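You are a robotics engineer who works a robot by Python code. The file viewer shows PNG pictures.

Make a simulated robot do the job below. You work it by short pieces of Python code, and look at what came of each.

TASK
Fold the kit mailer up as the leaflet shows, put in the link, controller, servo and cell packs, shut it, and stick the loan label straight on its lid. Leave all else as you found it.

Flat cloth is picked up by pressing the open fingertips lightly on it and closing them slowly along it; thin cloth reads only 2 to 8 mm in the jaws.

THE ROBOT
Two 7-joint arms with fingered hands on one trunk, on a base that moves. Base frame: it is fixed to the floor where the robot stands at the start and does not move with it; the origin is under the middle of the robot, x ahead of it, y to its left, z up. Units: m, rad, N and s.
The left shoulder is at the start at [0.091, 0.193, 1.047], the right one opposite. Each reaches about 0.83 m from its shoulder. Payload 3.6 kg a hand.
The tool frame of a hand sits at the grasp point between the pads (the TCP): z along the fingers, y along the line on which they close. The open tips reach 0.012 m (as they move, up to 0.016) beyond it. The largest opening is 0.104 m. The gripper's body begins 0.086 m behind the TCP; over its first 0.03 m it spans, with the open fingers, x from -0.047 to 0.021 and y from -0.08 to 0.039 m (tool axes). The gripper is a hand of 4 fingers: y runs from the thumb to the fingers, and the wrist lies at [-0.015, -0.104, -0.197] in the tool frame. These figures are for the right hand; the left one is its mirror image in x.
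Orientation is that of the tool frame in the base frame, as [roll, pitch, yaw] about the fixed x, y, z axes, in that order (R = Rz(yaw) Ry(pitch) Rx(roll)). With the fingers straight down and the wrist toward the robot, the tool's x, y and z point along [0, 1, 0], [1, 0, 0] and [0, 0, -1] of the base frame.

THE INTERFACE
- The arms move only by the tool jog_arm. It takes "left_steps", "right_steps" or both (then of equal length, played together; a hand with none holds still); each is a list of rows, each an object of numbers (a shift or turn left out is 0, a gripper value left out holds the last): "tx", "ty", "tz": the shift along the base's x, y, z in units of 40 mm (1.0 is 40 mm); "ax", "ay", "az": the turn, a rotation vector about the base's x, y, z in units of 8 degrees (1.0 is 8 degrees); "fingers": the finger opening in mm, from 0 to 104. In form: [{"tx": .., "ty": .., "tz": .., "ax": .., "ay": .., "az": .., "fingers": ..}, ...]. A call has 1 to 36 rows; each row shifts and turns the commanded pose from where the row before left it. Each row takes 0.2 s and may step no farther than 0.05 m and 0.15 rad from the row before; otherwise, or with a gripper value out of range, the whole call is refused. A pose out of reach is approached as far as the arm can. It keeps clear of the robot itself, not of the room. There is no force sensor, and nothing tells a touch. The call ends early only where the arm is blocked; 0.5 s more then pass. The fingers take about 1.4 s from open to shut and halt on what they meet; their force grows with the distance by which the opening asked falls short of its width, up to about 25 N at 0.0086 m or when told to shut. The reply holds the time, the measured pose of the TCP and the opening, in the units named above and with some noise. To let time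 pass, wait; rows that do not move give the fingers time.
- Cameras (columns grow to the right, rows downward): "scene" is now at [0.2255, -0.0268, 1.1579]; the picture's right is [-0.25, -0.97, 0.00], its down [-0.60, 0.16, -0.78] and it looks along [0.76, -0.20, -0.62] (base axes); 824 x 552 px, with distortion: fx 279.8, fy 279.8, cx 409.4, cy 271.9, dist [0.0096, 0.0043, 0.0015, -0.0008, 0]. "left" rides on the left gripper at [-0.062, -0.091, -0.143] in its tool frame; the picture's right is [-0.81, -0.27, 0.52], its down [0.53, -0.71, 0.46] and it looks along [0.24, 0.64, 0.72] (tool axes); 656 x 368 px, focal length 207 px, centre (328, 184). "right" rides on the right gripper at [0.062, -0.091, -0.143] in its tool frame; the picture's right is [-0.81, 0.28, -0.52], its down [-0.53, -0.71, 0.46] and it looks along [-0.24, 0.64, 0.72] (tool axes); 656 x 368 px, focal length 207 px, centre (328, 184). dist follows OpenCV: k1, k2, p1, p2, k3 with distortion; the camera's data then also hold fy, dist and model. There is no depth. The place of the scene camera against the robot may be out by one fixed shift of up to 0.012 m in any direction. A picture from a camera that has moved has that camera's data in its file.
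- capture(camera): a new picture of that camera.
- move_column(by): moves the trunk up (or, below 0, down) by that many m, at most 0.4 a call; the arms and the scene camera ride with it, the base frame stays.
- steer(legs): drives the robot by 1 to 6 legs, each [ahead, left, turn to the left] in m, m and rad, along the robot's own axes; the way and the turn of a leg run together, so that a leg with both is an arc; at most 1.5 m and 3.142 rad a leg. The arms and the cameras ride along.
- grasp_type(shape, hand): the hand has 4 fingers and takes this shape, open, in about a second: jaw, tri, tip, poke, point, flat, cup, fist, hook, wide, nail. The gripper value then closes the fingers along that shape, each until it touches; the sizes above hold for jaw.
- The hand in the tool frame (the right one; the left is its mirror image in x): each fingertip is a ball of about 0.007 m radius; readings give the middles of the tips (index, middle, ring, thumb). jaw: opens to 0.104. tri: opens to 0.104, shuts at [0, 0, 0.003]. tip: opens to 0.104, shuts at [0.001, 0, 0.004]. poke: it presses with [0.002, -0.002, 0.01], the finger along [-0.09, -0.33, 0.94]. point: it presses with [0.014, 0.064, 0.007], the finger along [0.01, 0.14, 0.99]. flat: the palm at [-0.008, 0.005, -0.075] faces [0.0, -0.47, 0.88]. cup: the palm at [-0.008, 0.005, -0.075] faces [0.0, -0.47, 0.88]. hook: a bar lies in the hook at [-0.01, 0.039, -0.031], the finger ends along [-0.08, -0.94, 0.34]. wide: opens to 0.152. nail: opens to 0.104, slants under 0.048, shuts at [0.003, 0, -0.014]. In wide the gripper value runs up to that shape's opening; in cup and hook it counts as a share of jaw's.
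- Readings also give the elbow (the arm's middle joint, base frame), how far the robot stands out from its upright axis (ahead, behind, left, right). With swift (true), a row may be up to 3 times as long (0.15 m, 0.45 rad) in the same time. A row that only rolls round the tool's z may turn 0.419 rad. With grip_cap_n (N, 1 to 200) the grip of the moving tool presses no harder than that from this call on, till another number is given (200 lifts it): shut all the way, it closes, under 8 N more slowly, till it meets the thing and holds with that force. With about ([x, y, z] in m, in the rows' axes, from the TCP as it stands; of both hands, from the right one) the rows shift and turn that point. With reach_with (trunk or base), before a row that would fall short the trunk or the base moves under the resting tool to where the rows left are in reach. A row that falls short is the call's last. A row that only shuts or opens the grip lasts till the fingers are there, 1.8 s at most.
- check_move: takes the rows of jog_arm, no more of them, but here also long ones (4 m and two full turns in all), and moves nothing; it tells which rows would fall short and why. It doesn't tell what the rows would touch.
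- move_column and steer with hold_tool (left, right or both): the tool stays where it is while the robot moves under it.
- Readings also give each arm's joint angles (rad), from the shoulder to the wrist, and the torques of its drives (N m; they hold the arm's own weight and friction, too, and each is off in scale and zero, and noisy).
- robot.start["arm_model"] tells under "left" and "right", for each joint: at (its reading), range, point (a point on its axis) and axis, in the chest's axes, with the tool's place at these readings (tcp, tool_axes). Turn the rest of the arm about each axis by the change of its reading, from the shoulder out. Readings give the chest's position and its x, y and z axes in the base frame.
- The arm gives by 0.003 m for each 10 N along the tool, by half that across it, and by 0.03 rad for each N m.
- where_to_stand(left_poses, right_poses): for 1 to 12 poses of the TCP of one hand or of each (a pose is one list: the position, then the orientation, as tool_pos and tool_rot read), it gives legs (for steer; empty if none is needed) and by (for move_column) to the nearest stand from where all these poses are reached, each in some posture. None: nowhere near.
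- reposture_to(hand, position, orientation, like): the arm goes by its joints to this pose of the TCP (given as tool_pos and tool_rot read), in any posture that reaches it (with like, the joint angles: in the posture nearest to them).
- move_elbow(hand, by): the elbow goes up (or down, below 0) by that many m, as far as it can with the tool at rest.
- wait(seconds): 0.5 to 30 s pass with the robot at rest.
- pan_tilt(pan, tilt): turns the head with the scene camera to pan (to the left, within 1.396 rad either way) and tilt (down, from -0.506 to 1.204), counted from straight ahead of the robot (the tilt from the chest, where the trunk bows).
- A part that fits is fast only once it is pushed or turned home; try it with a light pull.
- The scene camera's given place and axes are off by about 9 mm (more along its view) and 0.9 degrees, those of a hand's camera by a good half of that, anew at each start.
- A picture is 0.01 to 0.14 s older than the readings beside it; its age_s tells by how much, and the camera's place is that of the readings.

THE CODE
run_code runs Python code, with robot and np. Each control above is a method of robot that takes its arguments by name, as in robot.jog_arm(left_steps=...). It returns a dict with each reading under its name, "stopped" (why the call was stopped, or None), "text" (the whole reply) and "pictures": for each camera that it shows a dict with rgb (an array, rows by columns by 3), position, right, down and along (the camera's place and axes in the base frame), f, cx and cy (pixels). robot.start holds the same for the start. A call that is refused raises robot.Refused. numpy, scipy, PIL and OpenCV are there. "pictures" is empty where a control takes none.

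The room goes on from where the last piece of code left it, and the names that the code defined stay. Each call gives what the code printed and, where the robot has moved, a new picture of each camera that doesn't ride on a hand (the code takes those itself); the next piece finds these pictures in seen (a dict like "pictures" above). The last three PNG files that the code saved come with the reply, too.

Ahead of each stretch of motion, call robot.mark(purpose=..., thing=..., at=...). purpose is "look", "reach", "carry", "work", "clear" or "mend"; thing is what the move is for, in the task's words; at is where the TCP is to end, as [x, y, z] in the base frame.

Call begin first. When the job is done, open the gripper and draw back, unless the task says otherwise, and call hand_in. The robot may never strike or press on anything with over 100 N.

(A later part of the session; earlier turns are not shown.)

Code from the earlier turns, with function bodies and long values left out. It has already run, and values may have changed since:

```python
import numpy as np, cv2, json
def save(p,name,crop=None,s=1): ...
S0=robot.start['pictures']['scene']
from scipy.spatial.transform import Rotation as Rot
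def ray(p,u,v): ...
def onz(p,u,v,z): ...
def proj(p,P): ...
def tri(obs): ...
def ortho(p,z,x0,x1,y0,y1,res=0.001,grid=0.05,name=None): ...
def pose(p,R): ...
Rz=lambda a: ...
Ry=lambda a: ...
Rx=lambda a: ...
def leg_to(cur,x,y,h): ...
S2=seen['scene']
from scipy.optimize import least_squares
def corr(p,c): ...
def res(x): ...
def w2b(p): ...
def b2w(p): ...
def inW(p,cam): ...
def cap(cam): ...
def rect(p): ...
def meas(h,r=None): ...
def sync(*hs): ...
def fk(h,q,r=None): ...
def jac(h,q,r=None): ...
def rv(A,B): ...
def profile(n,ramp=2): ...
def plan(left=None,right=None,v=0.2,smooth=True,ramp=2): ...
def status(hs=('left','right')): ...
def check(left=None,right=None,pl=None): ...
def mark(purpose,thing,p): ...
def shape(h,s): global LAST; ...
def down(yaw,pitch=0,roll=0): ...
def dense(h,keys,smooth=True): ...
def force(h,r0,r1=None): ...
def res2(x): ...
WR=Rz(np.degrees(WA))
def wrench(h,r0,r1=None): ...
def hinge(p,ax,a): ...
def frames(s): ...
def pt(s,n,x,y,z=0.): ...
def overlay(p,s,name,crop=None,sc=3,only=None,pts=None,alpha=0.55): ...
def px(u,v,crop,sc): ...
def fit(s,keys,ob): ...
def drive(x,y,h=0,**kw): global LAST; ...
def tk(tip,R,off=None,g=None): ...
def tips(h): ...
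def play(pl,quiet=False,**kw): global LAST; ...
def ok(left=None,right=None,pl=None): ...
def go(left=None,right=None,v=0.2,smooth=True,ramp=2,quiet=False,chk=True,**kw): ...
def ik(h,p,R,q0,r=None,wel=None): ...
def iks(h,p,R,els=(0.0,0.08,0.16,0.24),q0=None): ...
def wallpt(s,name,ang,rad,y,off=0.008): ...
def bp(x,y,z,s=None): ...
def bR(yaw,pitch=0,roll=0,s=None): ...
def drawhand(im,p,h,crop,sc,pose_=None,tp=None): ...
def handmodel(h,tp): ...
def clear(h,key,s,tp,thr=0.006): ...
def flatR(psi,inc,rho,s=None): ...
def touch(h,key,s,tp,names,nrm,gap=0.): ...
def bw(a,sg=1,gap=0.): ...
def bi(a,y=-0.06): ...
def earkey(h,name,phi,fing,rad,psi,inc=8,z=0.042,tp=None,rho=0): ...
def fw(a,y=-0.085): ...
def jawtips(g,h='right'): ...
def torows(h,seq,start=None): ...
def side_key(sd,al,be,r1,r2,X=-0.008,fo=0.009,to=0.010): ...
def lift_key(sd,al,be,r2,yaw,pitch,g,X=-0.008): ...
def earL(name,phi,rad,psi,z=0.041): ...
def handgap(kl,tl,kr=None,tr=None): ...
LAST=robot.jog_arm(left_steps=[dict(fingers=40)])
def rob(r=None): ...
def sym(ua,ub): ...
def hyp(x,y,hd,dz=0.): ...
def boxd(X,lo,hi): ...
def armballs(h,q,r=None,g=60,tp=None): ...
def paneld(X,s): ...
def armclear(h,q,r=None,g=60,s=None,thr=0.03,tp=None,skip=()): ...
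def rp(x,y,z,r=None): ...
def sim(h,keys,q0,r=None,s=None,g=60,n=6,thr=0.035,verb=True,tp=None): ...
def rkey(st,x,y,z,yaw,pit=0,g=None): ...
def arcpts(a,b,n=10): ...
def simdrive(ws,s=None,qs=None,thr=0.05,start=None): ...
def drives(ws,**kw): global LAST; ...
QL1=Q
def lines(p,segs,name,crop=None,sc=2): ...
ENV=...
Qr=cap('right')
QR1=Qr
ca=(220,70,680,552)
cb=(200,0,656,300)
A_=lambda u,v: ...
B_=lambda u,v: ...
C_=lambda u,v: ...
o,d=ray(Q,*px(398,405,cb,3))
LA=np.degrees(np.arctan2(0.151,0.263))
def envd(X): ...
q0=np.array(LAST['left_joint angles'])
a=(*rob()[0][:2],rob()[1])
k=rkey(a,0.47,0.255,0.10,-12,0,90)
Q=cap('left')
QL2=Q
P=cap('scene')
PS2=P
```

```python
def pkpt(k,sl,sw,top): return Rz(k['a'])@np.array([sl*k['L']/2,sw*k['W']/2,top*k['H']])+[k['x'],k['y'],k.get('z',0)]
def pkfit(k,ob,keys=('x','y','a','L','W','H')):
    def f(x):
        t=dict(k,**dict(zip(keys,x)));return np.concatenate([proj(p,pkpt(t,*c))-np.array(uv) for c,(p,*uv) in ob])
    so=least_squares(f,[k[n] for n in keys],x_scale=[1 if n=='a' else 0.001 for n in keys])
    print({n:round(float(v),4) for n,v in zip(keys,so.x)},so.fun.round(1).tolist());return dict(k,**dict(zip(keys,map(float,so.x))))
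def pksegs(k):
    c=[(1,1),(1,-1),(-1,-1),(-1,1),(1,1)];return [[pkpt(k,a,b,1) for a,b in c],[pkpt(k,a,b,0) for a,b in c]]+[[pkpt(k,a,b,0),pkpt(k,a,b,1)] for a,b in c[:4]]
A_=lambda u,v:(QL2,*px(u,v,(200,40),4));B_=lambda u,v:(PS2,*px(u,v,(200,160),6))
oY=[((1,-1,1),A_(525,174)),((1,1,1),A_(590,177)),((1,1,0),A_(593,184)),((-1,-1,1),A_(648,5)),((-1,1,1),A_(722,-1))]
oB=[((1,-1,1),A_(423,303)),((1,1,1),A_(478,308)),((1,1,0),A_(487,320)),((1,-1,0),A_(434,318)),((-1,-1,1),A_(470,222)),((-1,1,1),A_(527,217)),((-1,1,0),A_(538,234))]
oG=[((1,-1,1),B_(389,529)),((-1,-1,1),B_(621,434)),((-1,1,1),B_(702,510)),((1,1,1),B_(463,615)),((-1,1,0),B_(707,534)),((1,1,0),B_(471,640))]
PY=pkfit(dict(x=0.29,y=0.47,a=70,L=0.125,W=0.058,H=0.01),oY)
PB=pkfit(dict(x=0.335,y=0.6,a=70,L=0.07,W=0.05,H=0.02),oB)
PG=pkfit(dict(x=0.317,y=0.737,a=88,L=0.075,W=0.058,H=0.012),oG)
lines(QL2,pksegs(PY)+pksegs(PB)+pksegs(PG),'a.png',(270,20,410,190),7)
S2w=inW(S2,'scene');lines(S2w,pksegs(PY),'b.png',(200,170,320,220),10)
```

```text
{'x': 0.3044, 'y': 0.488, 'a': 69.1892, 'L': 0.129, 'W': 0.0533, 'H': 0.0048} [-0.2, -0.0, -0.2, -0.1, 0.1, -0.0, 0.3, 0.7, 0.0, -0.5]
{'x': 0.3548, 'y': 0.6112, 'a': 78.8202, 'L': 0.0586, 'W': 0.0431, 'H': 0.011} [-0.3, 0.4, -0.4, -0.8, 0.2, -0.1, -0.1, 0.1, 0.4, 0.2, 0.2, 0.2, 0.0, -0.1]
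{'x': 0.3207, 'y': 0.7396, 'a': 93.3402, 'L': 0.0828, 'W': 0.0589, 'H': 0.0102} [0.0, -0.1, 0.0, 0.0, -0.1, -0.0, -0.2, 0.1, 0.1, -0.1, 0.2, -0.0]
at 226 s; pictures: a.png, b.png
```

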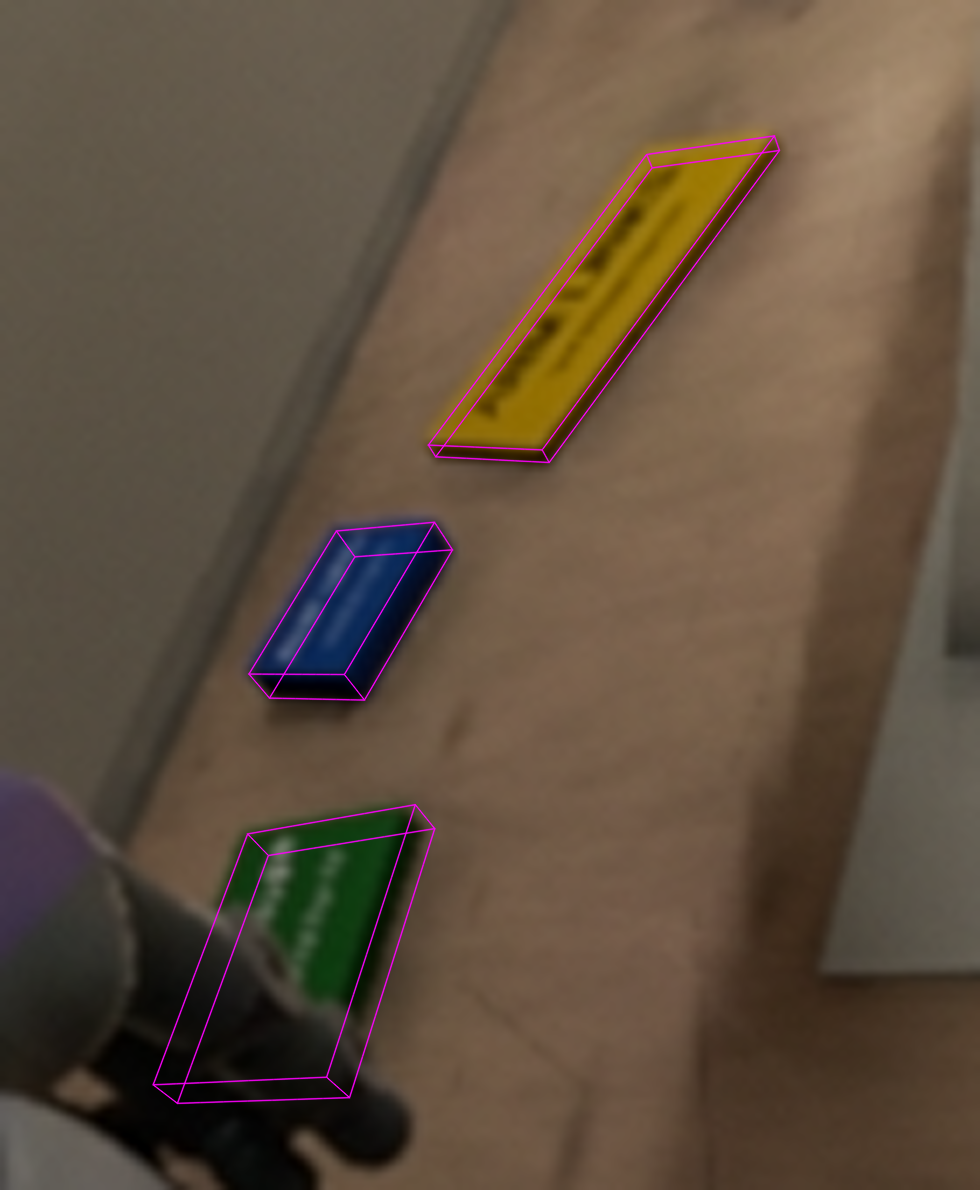

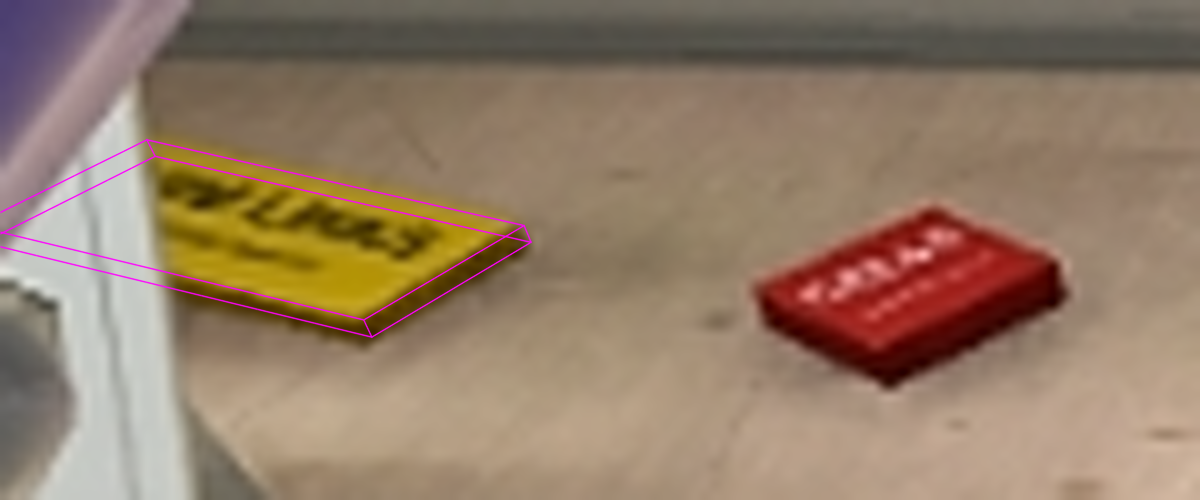

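```python
q0=np.array(LAST['left_joint angles'])
def lk(k,yaw,z,off=0.005,g=None,pit=0,roll=0):
    R_=down(yaw,pit,roll);p_=np.array([k['x'],k['y'],z])-Rz(yaw)@np.array([0,off,0]);return (p_,R_,g)
print(down(-95,0,10)@[0.015,-0.104,-0.197],down(-95,0,-10)@[0.015,-0.104,-0.197])
for st in[(-0.205,1.005,-58,0),(-0.205,1.005,-58,0.04),(-0.22,1.0,-55,0.0),(-0.21,1.0,-54,0.03),(-0.19,1.005,-56,0.03)]:
    r_=hyp(*st);print('==',st);simdrive([st[:3]])
    sim('left',[lk(PB,-40,0.07,g=80),lk(PY,-21,0.04,g=75),lk(PY,-21,0.012,g=75),lk(PB,-15,0.05,g=54),lk(PG,3,0.024,g=70),lk(PG,-40,0.07,g=80),lk(PB,-98,0.013,g=80,roll=-10),lk(PG,-87,0.03,g=70),lk(PG,3,0.013,g=80)],q0,r_,None,n=4)
```

```text
[-0.01029842  0.10529826  0.19661185] [0.05785862 0.09933529 0.1914024 ]
== (-0.205, 1.005, -58, 0)
(-0.205, 1.005, -58) {'r.disp': (45, 'T0'), 'knee': (25, ''), 'back': (61, ''), 'l.wall': (49, 'elbow')}
[0.352 0.607 0.07 ] q [ 1.66  0.74 -0.73  1.69  0.67 -1.65  0.86] err 0.000 el [0.29 0.95 0.15] {'leaflet:cam': 26, 'wall:R2': -1}
[0.303 0.483 0.04 ] q [ 1.83  0.27 -0.9   1.14  0.37 -1.67  1.16] err 0.000 el [0.21 0.81 0.16] {'wall:R2': 11, 'leaflet:egg': 24}
[0.303 0.483 0.012] q [ 1.79  0.27 -0.92  1.13  0.35 -1.62  1.18] err 0.000 el [0.21 0.82 0.15] {'leaflet:egg': 27}
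[0.353 0.606 0.05 ] q [ 1.67  0.62 -0.79  1.61  0.46 -1.86  1.22] err 0.000 el [0.27 0.91 0.14] {'wall:R3': 2}
[0.321 0.735 0.024] q [ 1.7   1.   -1.08  2.07  0.75 -2.01  1.85] err 0.000 el [0.31 1.01 0.17] {'wall:R3': 9, 'wall:M3': 18}
[0.317 0.736 0.07 ] q [ 1.74  1.27 -1.    2.2   0.95 -1.51  1.16] err 0.000 el [0.31 1.09 0.21] {'wall:R2': 31}
[0.35  0.612 0.013] q [ 1.73  0.86 -0.92  1.24  1.61 -1.21 -0.42] err 0.000 el [0.3  0.97 0.17] {'wall:R3': 29, 'wall:R4': 28, 'wall:wrist': -40}
[0.316 0.739 0.03 ] q [ 1.52  1.4  -0.92  2.01  1.43 -0.97  0.08] err 0.000 el [0.3  1.13 0.22] {'wall:wrist': -18, 'wall:egg': 25}
[0.321 0.735 0.013] q [ 1.63  0.98 -1.03  2.07  0.7  -2.01  1.84] err 0.000 el [0.31 1.02 0.16] {'wall:R2': 30, 'wall:M3': 34}
== (-0.205, 1.005, -58, 0.04)
(-0.205, 1.005, -58) {'r.disp': (45, 'T0'), 'knee': (25, ''), 'back': (61, ''), 'l.wall': (49, 'elbow')}
[0.352 0.607 0.07 ] q [ 1.57  0.75 -0.74  1.69  0.62 -1.57  0.87] err 0.000 el [0.28 0.96 0.17] {'leaflet:cam': 26, 'wall:R2': -1}
[0.303 0.483 0.04 ] q [ 1.76  0.26 -0.9   1.12  0.32 -1.61  1.18] err 0.000 el [0.21 0.82 0.18] {'wall:R2': 11, 'leaflet:egg': 19}
[0.303 0.483 0.012] q [ 1.72  0.25 -0.91  1.09  0.3  -1.55  1.2 ] err 0.000 el [0.2  0.82 0.17] {'leaflet:egg': 22}
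[0.353 0.606 0.05 ] q [ 1.58  0.62 -0.78  1.6   0.4  -1.79  1.24] err 0.000 el [0.27 0.92 0.16] {'wall:R3': 2}
[0.321 0.735 0.024] q [ 1.44  0.93 -0.88  2.05  0.56 -2.01  1.77] err 0.000 el [0.29 1.02 0.17] {'wall:R3': 9, 'wall:M3': 18}
[0.317 0.736 0.07 ] q [ 1.44  1.23 -0.8   2.2   0.82 -1.48  1.15] err 0.000 el [0.3  1.09 0.22] {'wall:R2': 31}
[0.35  0.612 0.013] q [ 1.58  0.79 -0.77  1.21  1.51 -1.22 -0.48] err 0.000 el [0.29 0.97 0.18] {'wall:R3': 29, 'wall:R4': 28, 'wall:wrist': -40}
[0.316 0.739 0.03 ] q [ 1.24  1.35 -0.72  1.99  1.34 -0.93  0.06] err 0.000 el [0.3  1.13 0.23] {'wall:wrist': -18}
[0.321 0.735 0.013] q [ 1.37  0.9  -0.82  2.04  0.5  -2.01  1.73] err 0.000 el [0.29 1.02 0.15] {'wall:R2': 30, 'wall:M3': 34}
== (-0.22, 1.0, -55, 0.0)
(-0.22, 1.0, -55) {'r.disp': (45, 'T0'), 'knee': (26, ''), 'back': (68, '')}
[0.352 0.607 0.07 ] q [ 1.69  0.68 -0.76  1.61  0.66 -1.61  0.81] err 0.000 el [0.27 0.95 0.15] {'leaflet:cam': 28, 'wall:R2': -1}
[0.303 0.483 0.04 ] q [ 1.86  0.21 -0.92  1.04  0.37 -1.62  1.12] err 0.000 el [0.19 0.82 0.17] {'wall:R2': 11, 'leaflet:egg': 17}
[0.303 0.483 0.012] q [ 1.82  0.21 -0.93  1.03  0.36 -1.57  1.15] err 0.000 el [0.19 0.82 0.15] {'leaflet:egg': 20}
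[0.353 0.606 0.05 ] q [ 1.7   0.57 -0.81  1.54  0.45 -1.81  1.18] err 0.000 el [0.26 0.92 0.14] {'wall:R3': 2}
[0.321 0.735 0.024] q [ 1.66  0.92 -1.01  2.01  0.68 -2.01  1.76] err 0.000 el [0.29 1.02 0.16] {'wall:R3': 9, 'wall:M3': 18}
[0.317 0.736 0.07 ] q [ 1.68  1.19 -0.92  2.13  0.93 -1.52  1.08] err 0.000 el [0.29 1.09 0.2 ] {'wall:R2': 31}
[0.35  0.612 0.013] q [ 1.74  0.74 -0.85  1.13  1.56 -1.28 -0.5 ] err 0.000 el [0.28 0.96 0.16] {'wall:R3': 29, 'wall:R4': 28, 'wall:wrist': -40}
[0.316 0.739 0.03 ] q [ 1.47  1.29 -0.81  1.94  1.42 -1.05  0.01] err 0.000 el [0.28 1.13 0.2 ] {'wall:wrist': -18}
[0.321 0.735 0.013] q [ 1.6   0.91 -0.96  2.    0.63 -2.01  1.73] err 0.000 el [0.28 1.02 0.15] {'wall:R2': 30, 'wall:M3': 34}
== (-0.21, 1.0, -54, 0.03)
(-0.21, 1.0, -54) {'r.disp': (45, 'T0'), 'knee': (16, ''), 'back': (68, ''), 'r.leaflet': (36, 'R0'), 'r.strut': (42, 'R2')}
[0.352 0.607 0.07 ] q [ 1.64  0.66 -0.78  1.63  0.62 -1.57  0.84] err 0.000 el [0.28 0.96 0.16] {'wall:R2': -1}
[0.303 0.483 0.04 ] q [ 1.81  0.17 -0.93  1.03  0.33 -1.58  1.15] err 0.000 el [0.2  0.82 0.18] {'wall:R2': 11, 'leaflet:egg': 15}
[0.303 0.483 0.012] q [ 1.77  0.16 -0.94  1.01  0.32 -1.53  1.17] err 0.000 el [0.19 0.82 0.17] {'leaflet:egg': 18}
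[0.353 0.606 0.05 ] q [ 1.64  0.53 -0.82  1.54  0.4  -1.78  1.21] err 0.000 el [0.26 0.92 0.15] {'wall:R3': 2}
[0.321 0.735 0.024] q [ 1.55  0.86 -0.96  2.    0.58 -2.01  1.75] err 0.000 el [0.29 1.02 0.16] {'wall:R3': 9, 'wall:M3': 18}
[0.317 0.736 0.07 ] q [ 1.56  1.13 -0.88  2.15  0.83 -1.51  1.1 ] err 0.000 el [0.3  1.09 0.21] {'wall:R2': 31}
[0.35  0.612 0.013] q [ 1.67  0.7  -0.82  1.14  1.51 -1.25 -0.5 ] err 0.000 el [0.28 0.96 0.17] {'wall:R3': 29, 'wall:R4': 28, 'wall:wrist': -40}
[0.316 0.739 0.03 ] q [ 1.36  1.23 -0.77  1.95  1.33 -1.02  0.03] err 0.000 el [0.29 1.13 0.21] {'wall:wrist': -18}
[0.321 0.735 0.013] q [ 1.48  0.83 -0.91  2.    0.52 -2.01  1.71] err 0.000 el [0.28 1.02 0.15] {'wall:R2': 30, 'wall:M3': 34}
== (-0.19, 1.005, -56, 0.03)
(-0.19, 1.005, -56) {'r.disp': (45, 'T0'), 'knee': (12, ''), 'back': (62, ''), 'r.leaflet': (31, 'R0'), 'r.strut': (36, 'R2'), 'l.wall': (38, 'elbow')}
[0.352 0.607 0.07 ] q [ 1.61  0.69 -0.77  1.7   0.61 -1.62  0.89] err 0.000 el [0.3  0.95 0.16] {'wall:R2': -1}
[0.303 0.483 0.04 ] q [ 1.79  0.2  -0.93  1.11  0.33 -1.64  1.2 ] err 0.000 el [0.22 0.82 0.18] {'wall:R2': 11, 'leaflet:egg': 22}
[0.303 0.483 0.012] q [ 1.75  0.2  -0.94  1.09  0.31 -1.58  1.22] err 0.000 el [0.21 0.82 0.16] {'leaflet:egg': 25}
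[0.353 0.606 0.05 ] q [ 1.62  0.56 -0.82  1.61  0.4  -1.83  1.26] err 0.000 el [0.28 0.92 0.15] {'wall:R3': 2}
[0.321 0.735 0.024] q [ 1.63  0.91 -1.09  2.06  0.67 -2.01  1.88] err 0.000 el [0.32 1.01 0.18] {'wall:R3': 9, 'wall:M3': 18}
[0.317 0.736 0.07 ] q [ 1.67  1.2  -1.03  2.22  0.85 -1.5   1.22] err 0.000 el [0.32 1.09 0.23] {'wall:elbow': 28}
[0.35  0.612 0.013] q [ 1.68  0.8  -0.95  1.26  1.58 -1.16 -0.41] err 0.000 el [0.31 0.98 0.18] {'wall:elbow': 29, 'wall:R4': 28, 'wall:wrist': -40}
[0.316 0.739 0.03 ] q [ 1.47  1.32 -0.93  2.03  1.32 -0.94  0.14] err 0.000 el [0.31 1.13 0.23] {'wall:wrist': -18, 'wall:egg': 21}
[0.321 0.735 0.013] q [ 1.56  0.89 -1.04  2.05  0.61 -2.01  1.86] err 0.000 el [0.31 1.01 0.17] {'wall:R2': 30, 'wall:M3': 34}
at 226 s; pictures: none, as the robot has not moved
```

```python
mark('reach','link pack',(0.255,0.735,0.10))
drives([(-0.207,1.012,-58)])
status();print(LAST['left_fingertips'])
Q=cap('left');QL3=Q;lines(Q,pksegs(PY)+pksegs(PB)+pksegs(PG)+ENV,'a.png',(200,20,480,300),4)
P=cap('scene');PS3=P
```

```text
t 229.8 stopped stopped in leg 1: the robot was blocked (the scanner: something stands in the base's way); the commanded pose is now the measured one (array([-0.30877574,  0.99112875, -0.8       ]), np.float64(-45.194910879919334))
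left W [0.205  0.8355 0.0993] err mm [0. 0. 0.] rot err [0. 0. 0.] grip 0.0889 q [1.347, 1.241, -0.44, 2.286, 1.192, -1.45, 0.634] elbow [0.17 1.2  0.19]
right W [-0.0741  0.6397  0.135 ] err mm [0. 0. 0.] rot err [0. 0. 0.] grip 0.0679 q [1.606, 0.805, -0.578, 2.234, 1.627, -1.506, -0.072] elbow [-0.39  0.49  0.15]
[[-0.0059, 0.0519, 0.0044], [0.0111, 0.0516, 0.0041], [0.0268, 0.0518, 0.0009], [-0.0006, -0.0531, 0.0031]]
at 230 s; pictures: scene, a.png
```

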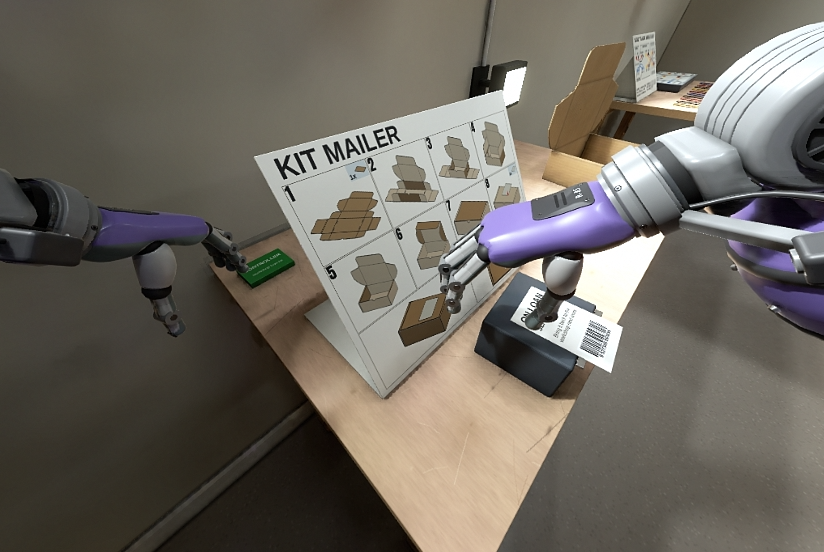

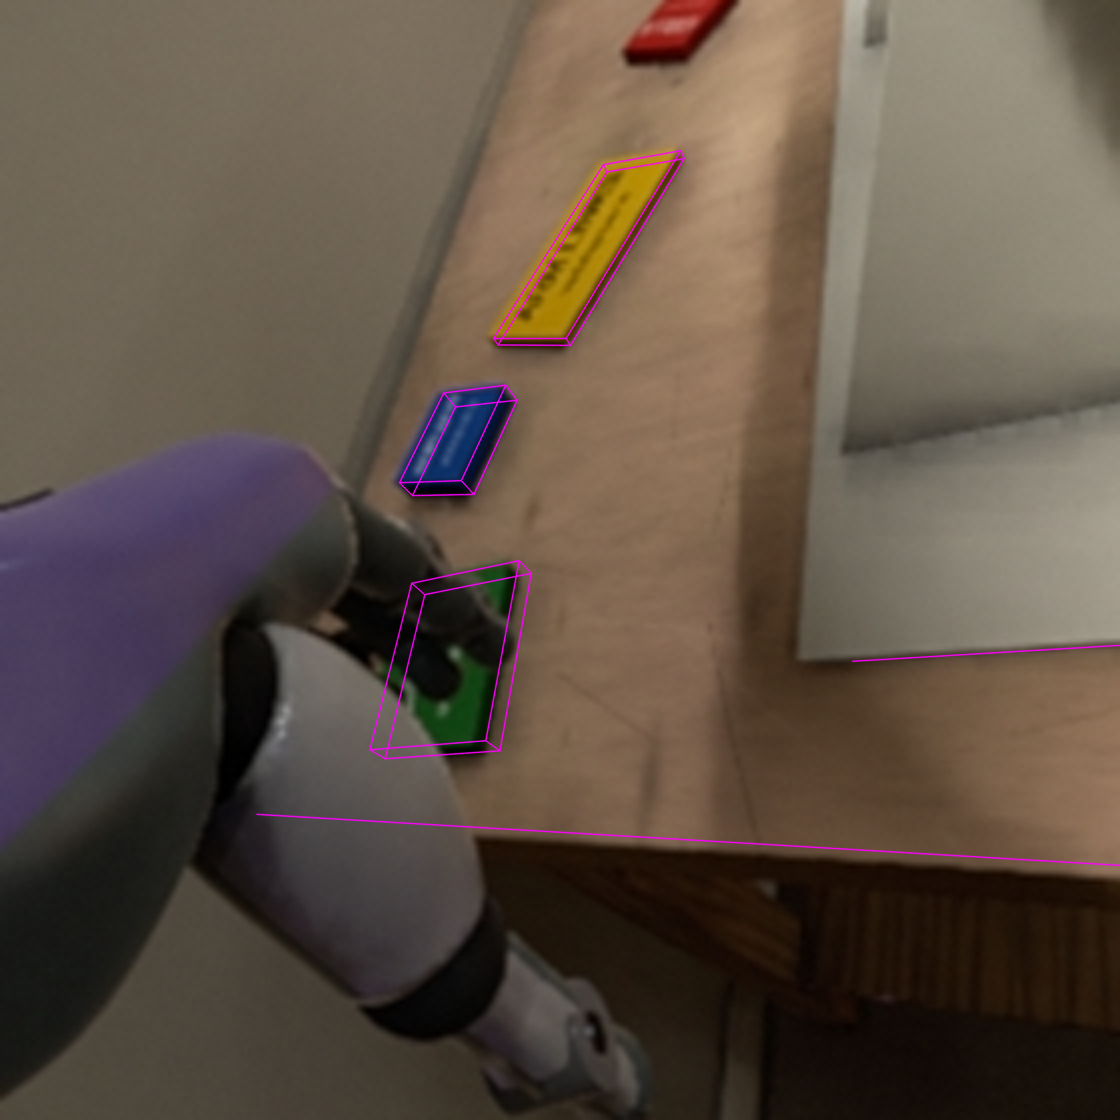

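```python
print(LAST['text'])
Qr=cap('right');QR2=Qr;save(Qr,'a.png',None,2);save(QL3,'b.png',None,2)
print(robot.start['text'][:1500])
```

```text
time: 229.8
left_tool_pos: [0.8763, 0.3459, 0.8993]
left_tool_rot: [3.14, 0.001, 0.716]
left_grip_width: 0.0889
left_shape: jaw
left_fingertips: [[-0.0059, 0.0519, 0.0044], [0.0111, 0.0516, 0.0041], [0.0268, 0.0518, 0.0009], [-0.0006, -0.0531, 0.0031]]
left_joint angles: [1.347, 1.241, -0.44, 2.286, 1.192, -1.45, 0.634]
left_joint torques: [11.85, 6.51, 4.68, 1.51, -0.66, 0.61, 0.14]
left_elbow: [0.7835, 0.6983, 0.9868]
right_tool_pos: [0.6293, 0.1108, 0.935]
right_tool_rot: [3.055, 0.003, 2.247]
right_grip_width: 0.0679
right_shape: jaw
right_fingertips: [[0.0064, 0.0398, 0.0044], [-0.0113, 0.0391, 0.0036], [-0.0262, 0.0402, 0.0009], [-0.0009, -0.0406, 0.0033]]
right_joint angles: [1.606, 0.805, -0.578, 2.234, 1.627, -1.506, -0.072]
right_joint torques: [12.36, 2.73, 5.31, 0.6, 0.11, 0.71, 0.05]
right_elbow: [0.3401, -0.08, 0.9458]
trunk travel left (down, up): [-0.278, 0.258]
robot x, y, heading: [0.3451, 0.4236, -0.64]
stands out: [0.549, 0.288, 0.56, 0.482]
chest position: [0.4058, 0.379, 1.0615]
chest axes: [[0.6536, -0.4883, -0.5783], [0.5985, 0.8011, 0.0], [0.4633, -0.3461, 0.8159]]
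head pan, tilt: [0.0, 0.752]
stopped in leg 1: the robot was blocked (the scanner: something stands in the base's way); the commanded pose is now the measured one
time: 0.0
left_tool_pos: [0.5923, 0.0037, 1.0401]
left_tool_rot: [-3.142, 0.0, 1.572]
left_grip_width: 0.1039
left_shape: jaw
left_fingertips: [[-0.0057, 0.0579, 0.0025], [0.0103, 0.0599, 0.0034], [0.0276, 0.0602, 0.0001], [0.0004, -0.0589, 0.0021]]
left_joint angles: [2.124, 0.154, -0.817, 1.532, 0.754, -2.005, 0.906]
left_joint torques: [22.99, 0.28, 3.95, 2.42, -0.8, 0.43, 0.15]
left_elbow: [0.4051, 0.2183, 1.0465]
right_tool_pos: [0.3906, -0.321, 1.0415]
right_tool_rot: [3.141, -0.001, 1.57]
right_grip_width: 0.1036
right_shape: jaw
right_fingertips: [[0.0063, 0.0575, 0.003], [-0.0113, 0.0588, 0.0038], [-0.028, 0.059, 0.0009], [-0.0008, -0.0587, 0.0034]]
right_joint angles: [0.632, 1.611, 0.754, 2.265, 1.674, -1.642, 0.724]
right_joint torques: [6.0, 10.8, 5.13, -2.13, -0.44, 0.54, 0.05]
right_elbow: [0.1114, -0.5048, 1.0757]
trunk travel left (down, up): [-0.275, 0.261]
robot x, y, heading: [0.0015, -0.0008, 0.003]
stands out: [0.668, 0.288, 0.291, 0.571]
chest position: [0.0752, -0.0013, 1.0584]
chest axes: [[0.8142, 0.0, -0.5806], [0.0, 1.0, 0.0], [0.5806, 0.0, 0.8142]]
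head pan, tilt: [-0.258, 0.674]
at 230 s; pictures: a.png, b.png
```

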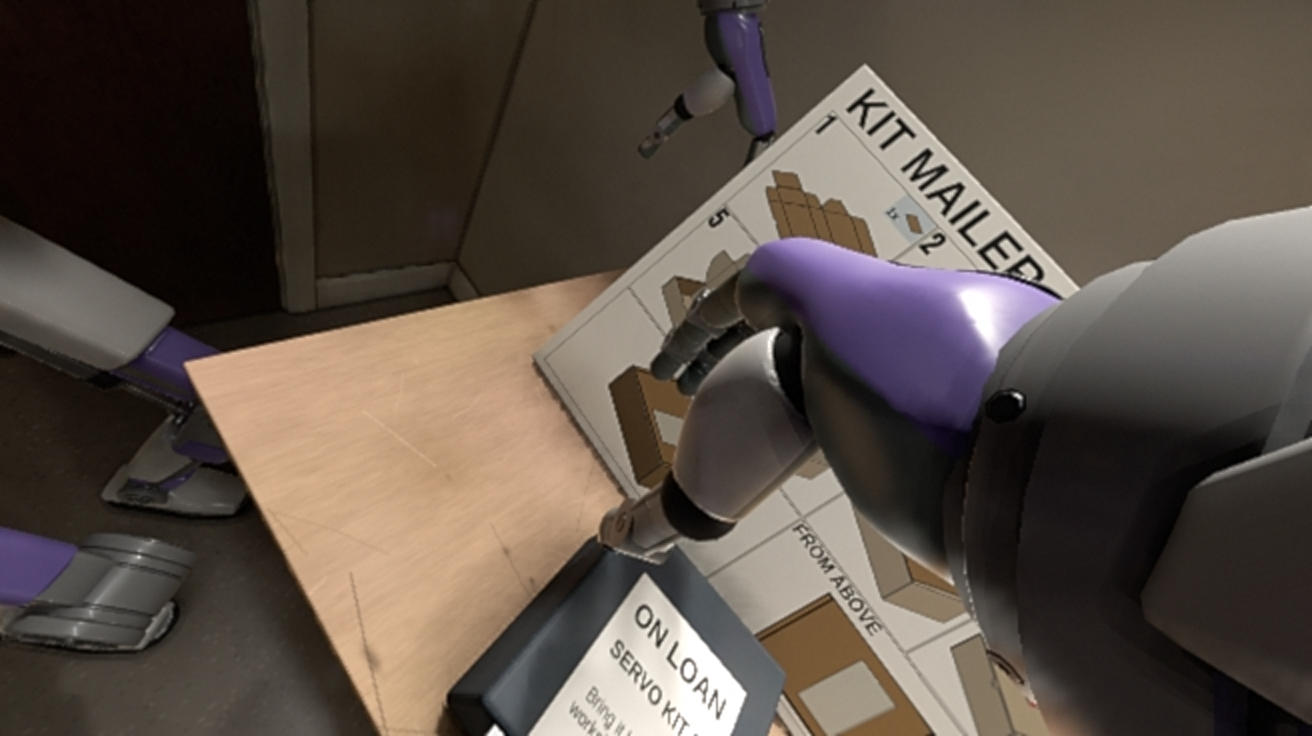

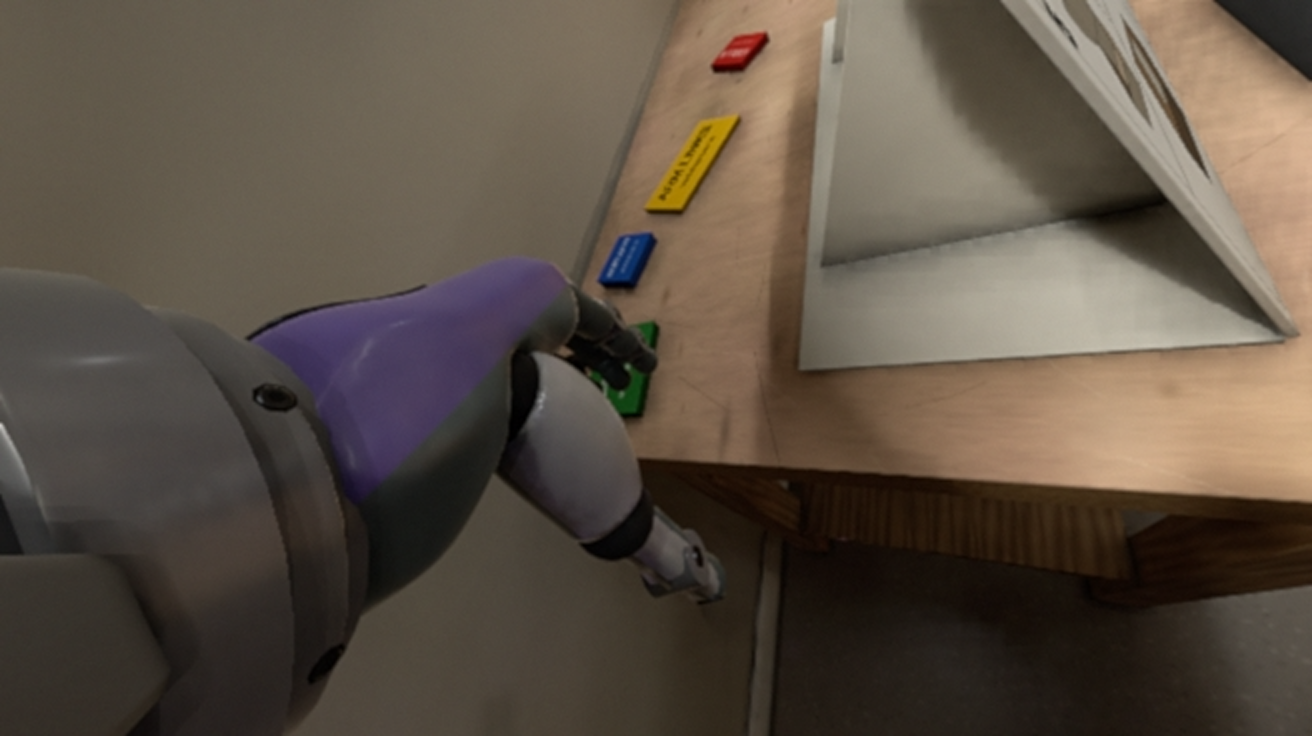

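```python
save(QL3,'a.png',(500,230,656,330),8)
save(QL1,'b.png',(480,230,656,368),7)
for uv in[(285,312),(316,309),(450,286),(180,325)]: print('door',onz(QR2,uv[0]/2,uv[1]/2,-0.8).round(3))
for uv in[(343,315),(371,313),(493,300),(180,327)]: print('door',onz(QR1,uv[0]/2,uv[1]/2,-0.8).round(3))
print('corner',onz(QR2,186/2,361/2,0).round(3),onz(QR1,261/2,343/2,0).round(3))
print([m for m in dir(robot) if not m.startswith('_')]);print([k for k in robot.start.keys()])
def wpose(k): 
    return [*w2b(k[0]).tolist(),*Rot.from_matrix(WR@k[1]).as_euler('xyz').tolist()]
r=robot.where_to_stand(left_poses=[wpose(lk(PY,-21,0.012))]);print(r['text'])
```

```text
door [ 0.03   1.395 -0.8  ]
door [ 0.089  1.388 -0.8  ]
door [ 0.433  1.385 -0.8  ]
door [-0.139  1.407 -0.8  ]
door [ 0.03   1.387 -0.8  ]
door [ 0.091  1.384 -0.8  ]
door [ 0.431  1.385 -0.8  ]
door [-0.249  1.4   -0.8  ]
corner [-0.189  0.807  0.   ] [-0.19   0.807  0.   ]
['Refused', 'start']
['stopped', 'text', 'time', 'left_tool_pos', 'left_tool_rot', 'left_grip_width', 'left_shape', 'left_fingertips', 'left_joint angles', 'left_joint torques', 'left_elbow', 'right_tool_pos', 'right_tool_rot', 'right_grip_width', 'right_shape', 'right_fingertips', 'right_joint angles', 'right_joint torques', 'right_elbow', 'trunk travel left (down, up)', 'robot x, y, heading', 'stands out', 'chest position', 'chest axes', 'head pan, tilt', 'pictures', 'arm_model']
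legs: [[0.225, -0.375, 0.0]]
by: 0.0
at 230 s; pictures: scene, a.png, b.png
```

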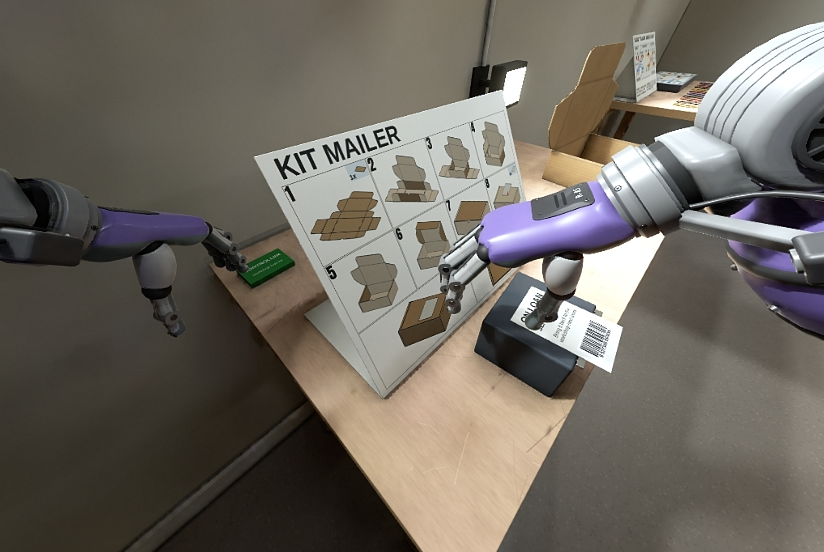

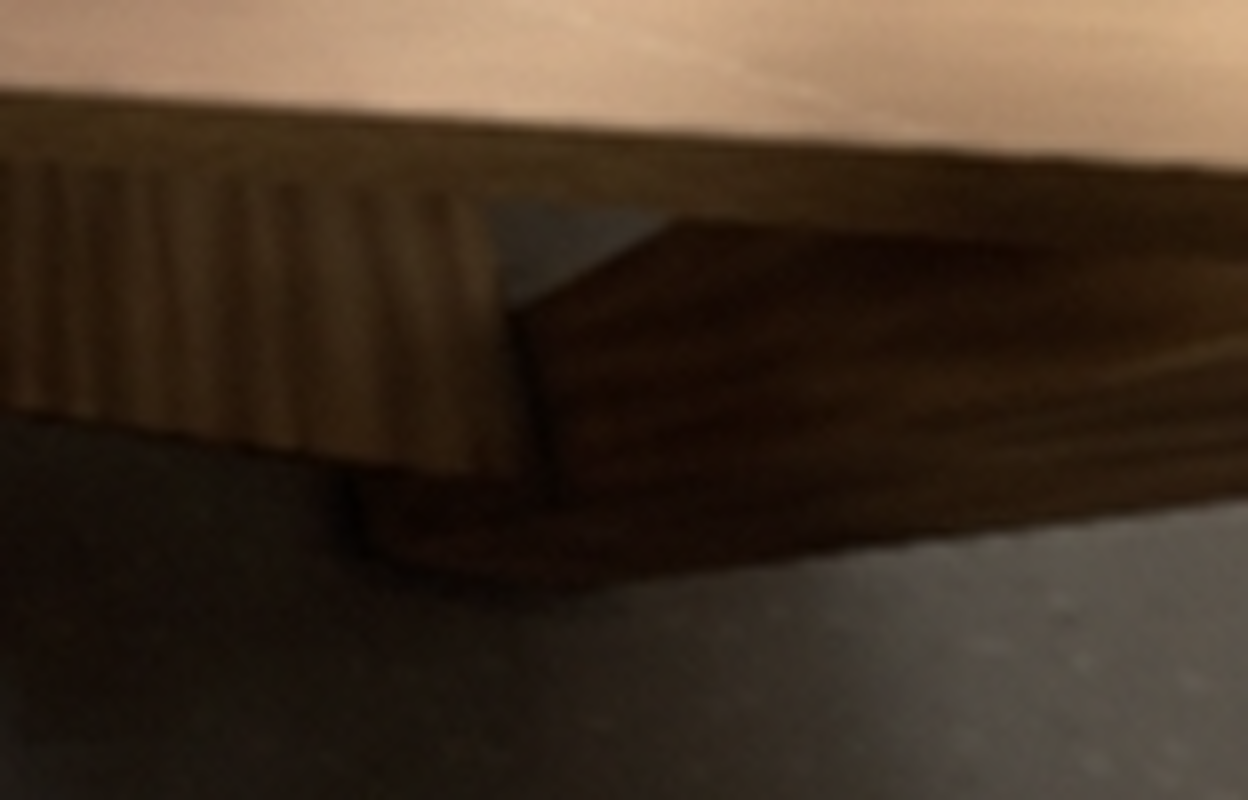

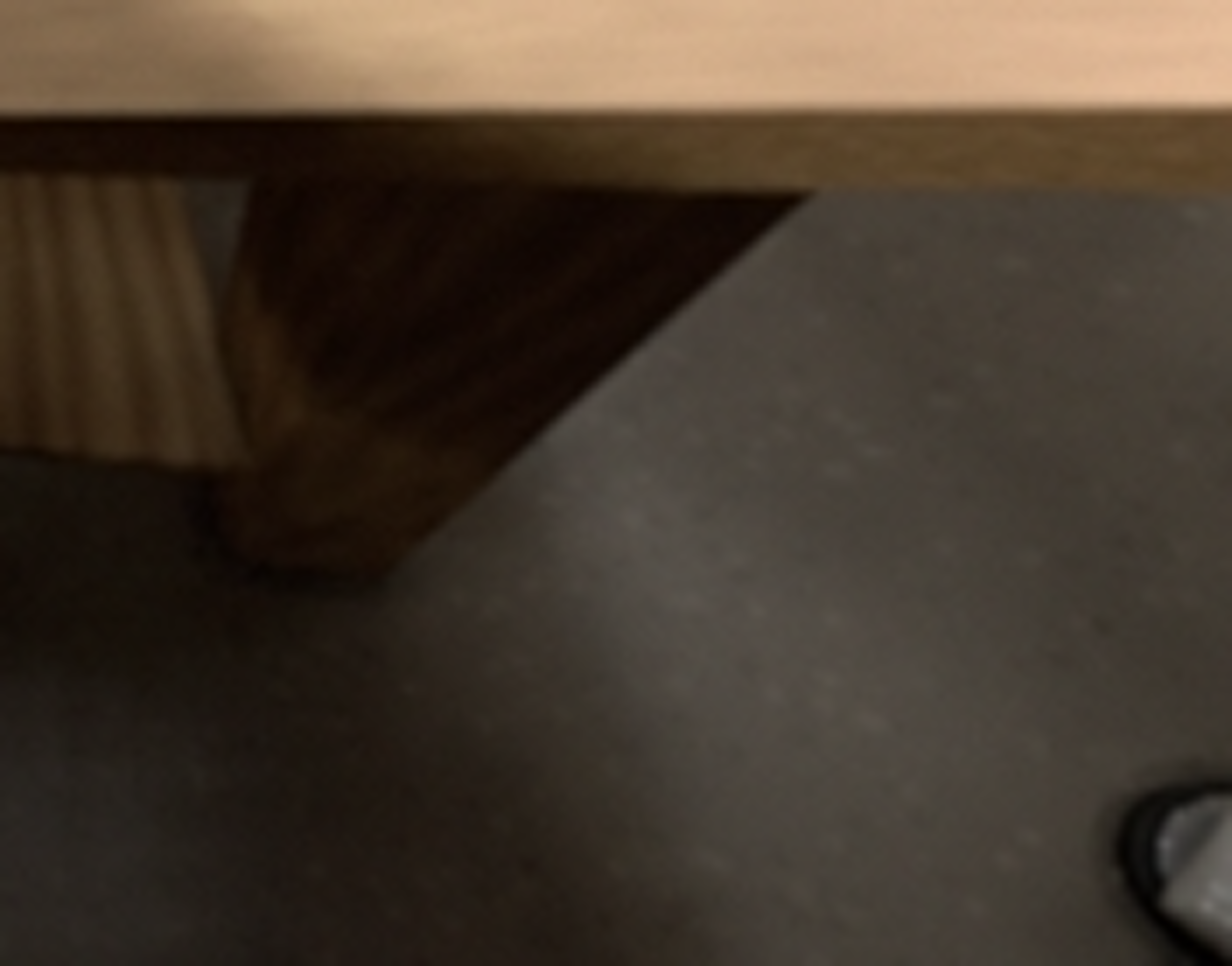

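```python
print(onz(QL1,*px(385,575,(480,230),7),-0.8),onz(QL1,*px(255,565,(480,230),7),-0.8),onz(QL3,*px(600,590,(500,230),8),-0.8),onz(QL3,*px(405,570,(500,230),8),-0.8))
o1,d1=ray(QL1,*px(812,195,(480,230),7));o2,d2=ray(QL3,*px(1240,499,(500,230),8))
t=np.linalg.solve(np.c_[d1[:2],-d2[:2]],(o2-o1)[:2]);print(o1+d1*t[0],o2+d2*t[1])
o,hd=rob();print(Rz(-hd)@((o1+d1*t[0])-o))
Lw=inW(S0,'scene');print(onz(Lw,522/1.7,873/1.7,-0.8),onz(Lw,549/1.7,858/1.7,-0.8))
# the robot's own feet and knees in the right camera
for uv in[(255,497),(105,492),(180,610),(0,640)]: print('foot',(Rz(38.15)@(onz(QR1,uv[0]/2,uv[1]/2,-0.78)-[-0.359,0.968,0])).round(3))
```

```text
[-0.15122949  0.78287319 -0.8       ] [-0.10222885  0.7854055  -0.8       ] [-0.157974    0.78304708 -0.8       ] [-0.10306814  0.78806193 -0.8       ]
[-0.14897285  0.783552   -0.14232619] [-0.14897285  0.783552   -0.37161041]
[ 0.25989005 -0.03289731  0.65767381]
[-0.15824995  0.76757265 -0.8       ] [-0.15676842  0.71785596 -0.8       ]
foot [ 0.1   0.1  -0.78]
foot [-0.084  0.069 -0.78 ]
foot [ 0.095 -0.085 -0.78 ]
foot [-0.064 -0.135 -0.78 ]
at 230 s; pictures: none, as the robot has not moved
```

```python
q0=np.array(LAST['left_joint angles'])
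K0=((0.295,0.715,0.075),down(-45),80)
qq=sim('left',[K0],q0,None,None)
for st in[(-0.235,1.028,-68),(-0.25,1.02,-64),(-0.245,0.985,-68)]:
    print('==',st);q=qq
    for s_ in arcpts((*rob()[0][:2],rob()[1]),st,5):
        r_=hyp(*s_);q,ep,er,pts=ik('left',np.array(K0[0]),K0[1],q,r_)
        print('  ',np.round(s_,3),(Rz(-s_[2])@np.array([-0.19-s_[0],0.807-s_[1],0]))[:2].round(3),(Rz(-s_[2])@np.array([-0.152-s_[0],0.784-s_[1],0]))[:2].round(3),armclear('left',q,r_,g=80),armclear('right',np.array(LAST['right_joint angles']),r_))
    sim('left',[((0.295,0.60,0.05),down(-30),75),lk(PY,-21,0.04,g=75),lk(PY,-21,0.012,g=75),((0.30,0.60,0.05),down(-15),54),lk(PG,3,0.024,g=70),lk(PG,-40,0.07,g=80),lk(PB,-98,0.013,g=80,roll=10),lk(PG,-87,0.03,g=70,roll=10),lk(PG,3,0.013,g=80)],q,r_,None,n=4)
```

```text
[0.295 0.715 0.075] q [ 1.63  0.78 -0.7   1.75  0.82 -1.55  0.62] err 0.000 el [0.19 1.06 0.15] {'leaflet:cam': 17}
== (-0.235, 1.028, -68)
   [ -0.295   1.001 -49.756] [ 0.216 -0.045] [ 0.258 -0.031] ['leaflet:cam 28'] []
   [ -0.281   1.009 -54.317] [ 0.218 -0.044] [ 0.258 -0.027] ['leaflet:cam 28'] []
   [ -0.266   1.017 -58.878] [ 0.219 -0.043] [ 0.258 -0.023] ['leaflet:cam 28'] []
   [ -0.251   1.023 -63.439] [ 0.22  -0.042] [ 0.258 -0.018] ['leaflet:cam 28'] []
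   [ -0.235   1.028 -68.   ] [ 0.222 -0.041] [ 0.257 -0.014] ['leaflet:cam 28'] []
[0.295 0.6   0.05 ] q [ 1.57  0.9  -0.73  1.79  0.62 -1.74  1.15] err 0.000 el [0.26 0.93 0.15] {'leaflet:cam': 30, 'leaflet:wrist': 26}
[0.303 0.483 0.04 ] q [ 1.81  0.51 -0.86  1.16  0.43 -1.64  1.15] err 0.000 el [0.2  0.81 0.16] {'leaflet:wrist': 26, 'leaflet:egg': 21}
[0.303 0.483 0.012] q [ 1.77  0.51 -0.87  1.15  0.41 -1.59  1.17] err 0.000 el [0.2  0.82 0.15] {'leaflet:egg': 24}
[0.3  0.6  0.05] q [ 1.61  0.82 -0.75  1.72  0.53 -1.91  1.34] err 0.000 el [0.25 0.91 0.14] {'leaflet:egg': 33, 'leaflet:wrist': 17}
[0.321 0.735 0.024] q [ 1.28  1.14 -0.57  2.05  0.66 -2.01  1.7 ] err 0.000 el [0.28 1.02 0.15] {'leaflet:wrist': 21}
[0.317 0.736 0.07 ] q [ 1.17  1.55 -0.48  2.16  1.02 -1.34  1.13] err 0.000 el [0.28 1.1  0.25] {'wall:R2': 31}
[0.35  0.612 0.013] q [ 1.41  1.09 -0.6   1.53  1.26 -1.13 -0.35] err 0.000 el [0.28 0.99 0.15] {'wall:R2': 31, 'wall:wrist': 28}
[0.316 0.739 0.03 ] q [ 1.15  1.71 -0.7   2.07  1.32 -0.75  0.17] err 0.000 el [0.27 1.13 0.28] {}
[0.321 0.735 0.013] q [ 1.33  1.18 -0.69  2.05  0.7  -1.95  1.76] err 0.000 el [0.28 1.02 0.16] {'wall:R2': 31, 'wall:M3': 34}
== (-0.25, 1.02, -64)
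   [ -0.298   0.998 -48.956] [ 0.215 -0.044] [ 0.257 -0.031] ['leaflet:cam 28'] []
   [ -0.286   1.005 -52.717] [ 0.216 -0.043] [ 0.257 -0.027] ['leaflet:cam 28'] []
   [ -0.275   1.011 -56.478] [ 0.217 -0.042] [ 0.257 -0.023] ['leaflet:cam 28'] []
   [ -0.262   1.016 -60.239] [ 0.217 -0.041] [ 0.256 -0.019] ['leaflet:cam 28'] []
   [ -0.25   1.02 -64.  ] [ 0.218 -0.039] [ 0.255 -0.015] ['leaflet:cam 28'] []
[0.295 0.6   0.05 ] q [ 1.6   0.81 -0.73  1.73  0.59 -1.73  1.08] err 0.000 el [0.24 0.93 0.14] {'leaflet:cam': 30, 'leaflet:wrist': 26}
[0.303 0.483 0.04 ] q [ 1.84  0.42 -0.86  1.07  0.4  -1.6   1.1 ] err 0.000 el [0.18 0.81 0.17] {'leaflet:wrist': 26, 'leaflet:egg': 14}
[0.303 0.483 0.012] q [ 1.79  0.42 -0.87  1.06  0.39 -1.55  1.12] err 0.000 el [0.18 0.82 0.15] {'leaflet:egg': 17, 'strut:egg2': 33}
[0.3  0.6  0.05] q [ 1.64  0.73 -0.75  1.65  0.49 -1.88  1.27] err 0.000 el [0.23 0.91 0.14] {'leaflet:egg': 27, 'leaflet:wrist': 17}
[0.321 0.735 0.024] q [ 1.34  1.04 -0.6   1.99  0.59 -2.01  1.61] err 0.000 el [0.26 1.02 0.14] {'leaflet:wrist': 21}
[0.317 0.736 0.07 ] q [ 1.23  1.37 -0.46  2.09  0.96 -1.45  1.01] err 0.000 el [0.26 1.1  0.2 ] {'wall:R2': 31}
[0.35  0.612 0.013] q [ 1.48  0.97 -0.61  1.44  1.23 -1.18 -0.43] err 0.000 el [0.26 0.99 0.14] {'wall:R2': 31, 'wall:wrist': 28}
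[0.316 0.739 0.03 ] q [ 1.13  1.55 -0.58  2.    1.32 -0.88  0.06] err 0.000 el [0.26 1.13 0.24] {}
[0.321 0.735 0.013] q [ 1.32  1.05 -0.61  1.99  0.58 -1.98  1.62] err 0.000 el [0.26 1.02 0.13] {'wall:R2': 31, 'wall:M3': 34}
== (-0.245, 0.985, -68)
   [ -0.296   0.992 -49.756] [ 0.21  -0.039] [ 0.252 -0.024] ['leaflet:cam 28'] []
   [ -0.283   0.992 -54.317] [ 0.204 -0.032] [ 0.245 -0.015] ['leaflet:cam 28'] []
   [ -0.27    0.991 -58.878] [ 0.199 -0.026] [ 0.238 -0.006] ['leaflet:cam 28'] []
   [ -0.257   0.988 -63.439] [ 0.192 -0.021] [0.23  0.003] ['leaflet:cam 28'] []
   [ -0.245   0.985 -68.   ] [ 0.186 -0.016] [0.221 0.011] ['leaflet:cam 28'] []
[0.295 0.6   0.05 ] q [ 1.53  1.08 -0.75  1.92  0.73 -1.69  1.22] err 0.000 el [0.27 0.94 0.17] {'leaflet:cam': 30, 'leaflet:wrist': 26}
[0.303 0.483 0.04 ] q [ 1.76  0.67 -0.89  1.38  0.52 -1.69  1.21] err 0.000 el [0.22 0.81 0.16] {'leaflet:wrist': 26}
[0.303 0.483 0.012] q [ 1.71  0.67 -0.9   1.37  0.5  -1.64  1.23] err 0.000 el [0.22 0.82 0.15] {'leaflet:wrist': 30}
[0.3  0.6  0.05] q [ 1.57  0.99 -0.77  1.86  0.64 -1.87  1.4 ] err 0.000 el [0.26 0.91 0.16] {'leaflet:wrist': 17}
[0.321 0.735 0.024] q [ 1.28  1.4  -0.69  2.15  0.82 -1.83  1.82] err 0.000 el [0.27 1.03 0.21] {'leaflet:wrist': 21}
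[0.317 0.736 0.07 ] q [ 1.31  1.8  -0.75  2.22  1.1  -1.12  1.16] err 0.000 el [0.25 1.1  0.3 ] {'wall:R2': 31}
[0.35  0.612 0.013] q [ 1.4   1.29 -0.73  1.62  1.42 -0.99 -0.35] err 0.000 el [0.28 1.   0.19] {'wall:R2': 31, 'wall:wrist': 28}
[0.316 0.739 0.03 ] q [ 1.3   1.87 -0.94  2.11  1.44 -0.61  0.05] err 0.000 el [0.24 1.11 0.31] {}
[0.321 0.735 0.013] q [ 1.46  1.42 -0.92  2.14  0.83 -1.77  1.87] err 0.000 el [0.28 1.03 0.22] {'wall:R2': 31, 'wall:M3': 34}
at 230 s; pictures: none, as the robot has not moved
```

```python
K0=((0.305,0.715,0.06),down(-50),80)
kl=[((0.275,0.80,0.08),down(-54),85),K0]
sim('left',kl,q0,None,None)
mark('reach','link pack',K0[0])
go(left=kl,v=0.2)
QL4=cap('left')
drives([(-0.235,1.03,-68)],hold_tool='left')
status();print(LAST['stands out'])
QL5=cap('left');lines(QL5,pksegs(PY)+pksegs(PB)+pksegs(PG)+ENV,'a.png',(200,20,480,300),4)
```

```text
[0.275 0.8   0.08 ] q [ 1.44  1.07 -0.54  2.    1.07 -1.45  0.5 ] err 0.000 el [0.18 1.15 0.16] {}
[0.305 0.715 0.06 ] q [ 1.6   0.79 -0.69  1.7   0.86 -1.47  0.5 ] err 0.000 el [0.19 1.06 0.14] {}
t 231.6 rows 7
left W [0.3049 0.7155 0.0616] err mm [-0.1  0.5  1.6] rot err [-0.1 -0.2 -0.3] grip 0.0788 q [1.59, 0.778, -0.665, 1.702, 0.852, -1.475, 0.482] elbow [0.18 1.06 0.14]
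t 235.2 stopped None (array([-0.23529139,  1.03006483, -0.8       ]), np.float64(-68.11322268515227))
left W [0.3048 0.7164 0.0608] err mm [0. 0. 0.] rot err [0. 0. 0.] grip 0.0789 q [1.11, 1.454, -0.403, 2.121, 1.012, -1.309, 0.949] elbow [0.28 1.09 0.22]
right W [-0.1559  0.6155  0.135 ] err mm [0. 0. 0.] rot err [0. 0. 0.] grip 0.0679 q [1.604, 0.805, -0.578, 2.234, 1.625, -1.504, -0.072] elbow [-0.5   0.61  0.14]
[0.562, 0.288, 0.57, 0.482]
at 235 s; pictures: scene, a.png
```

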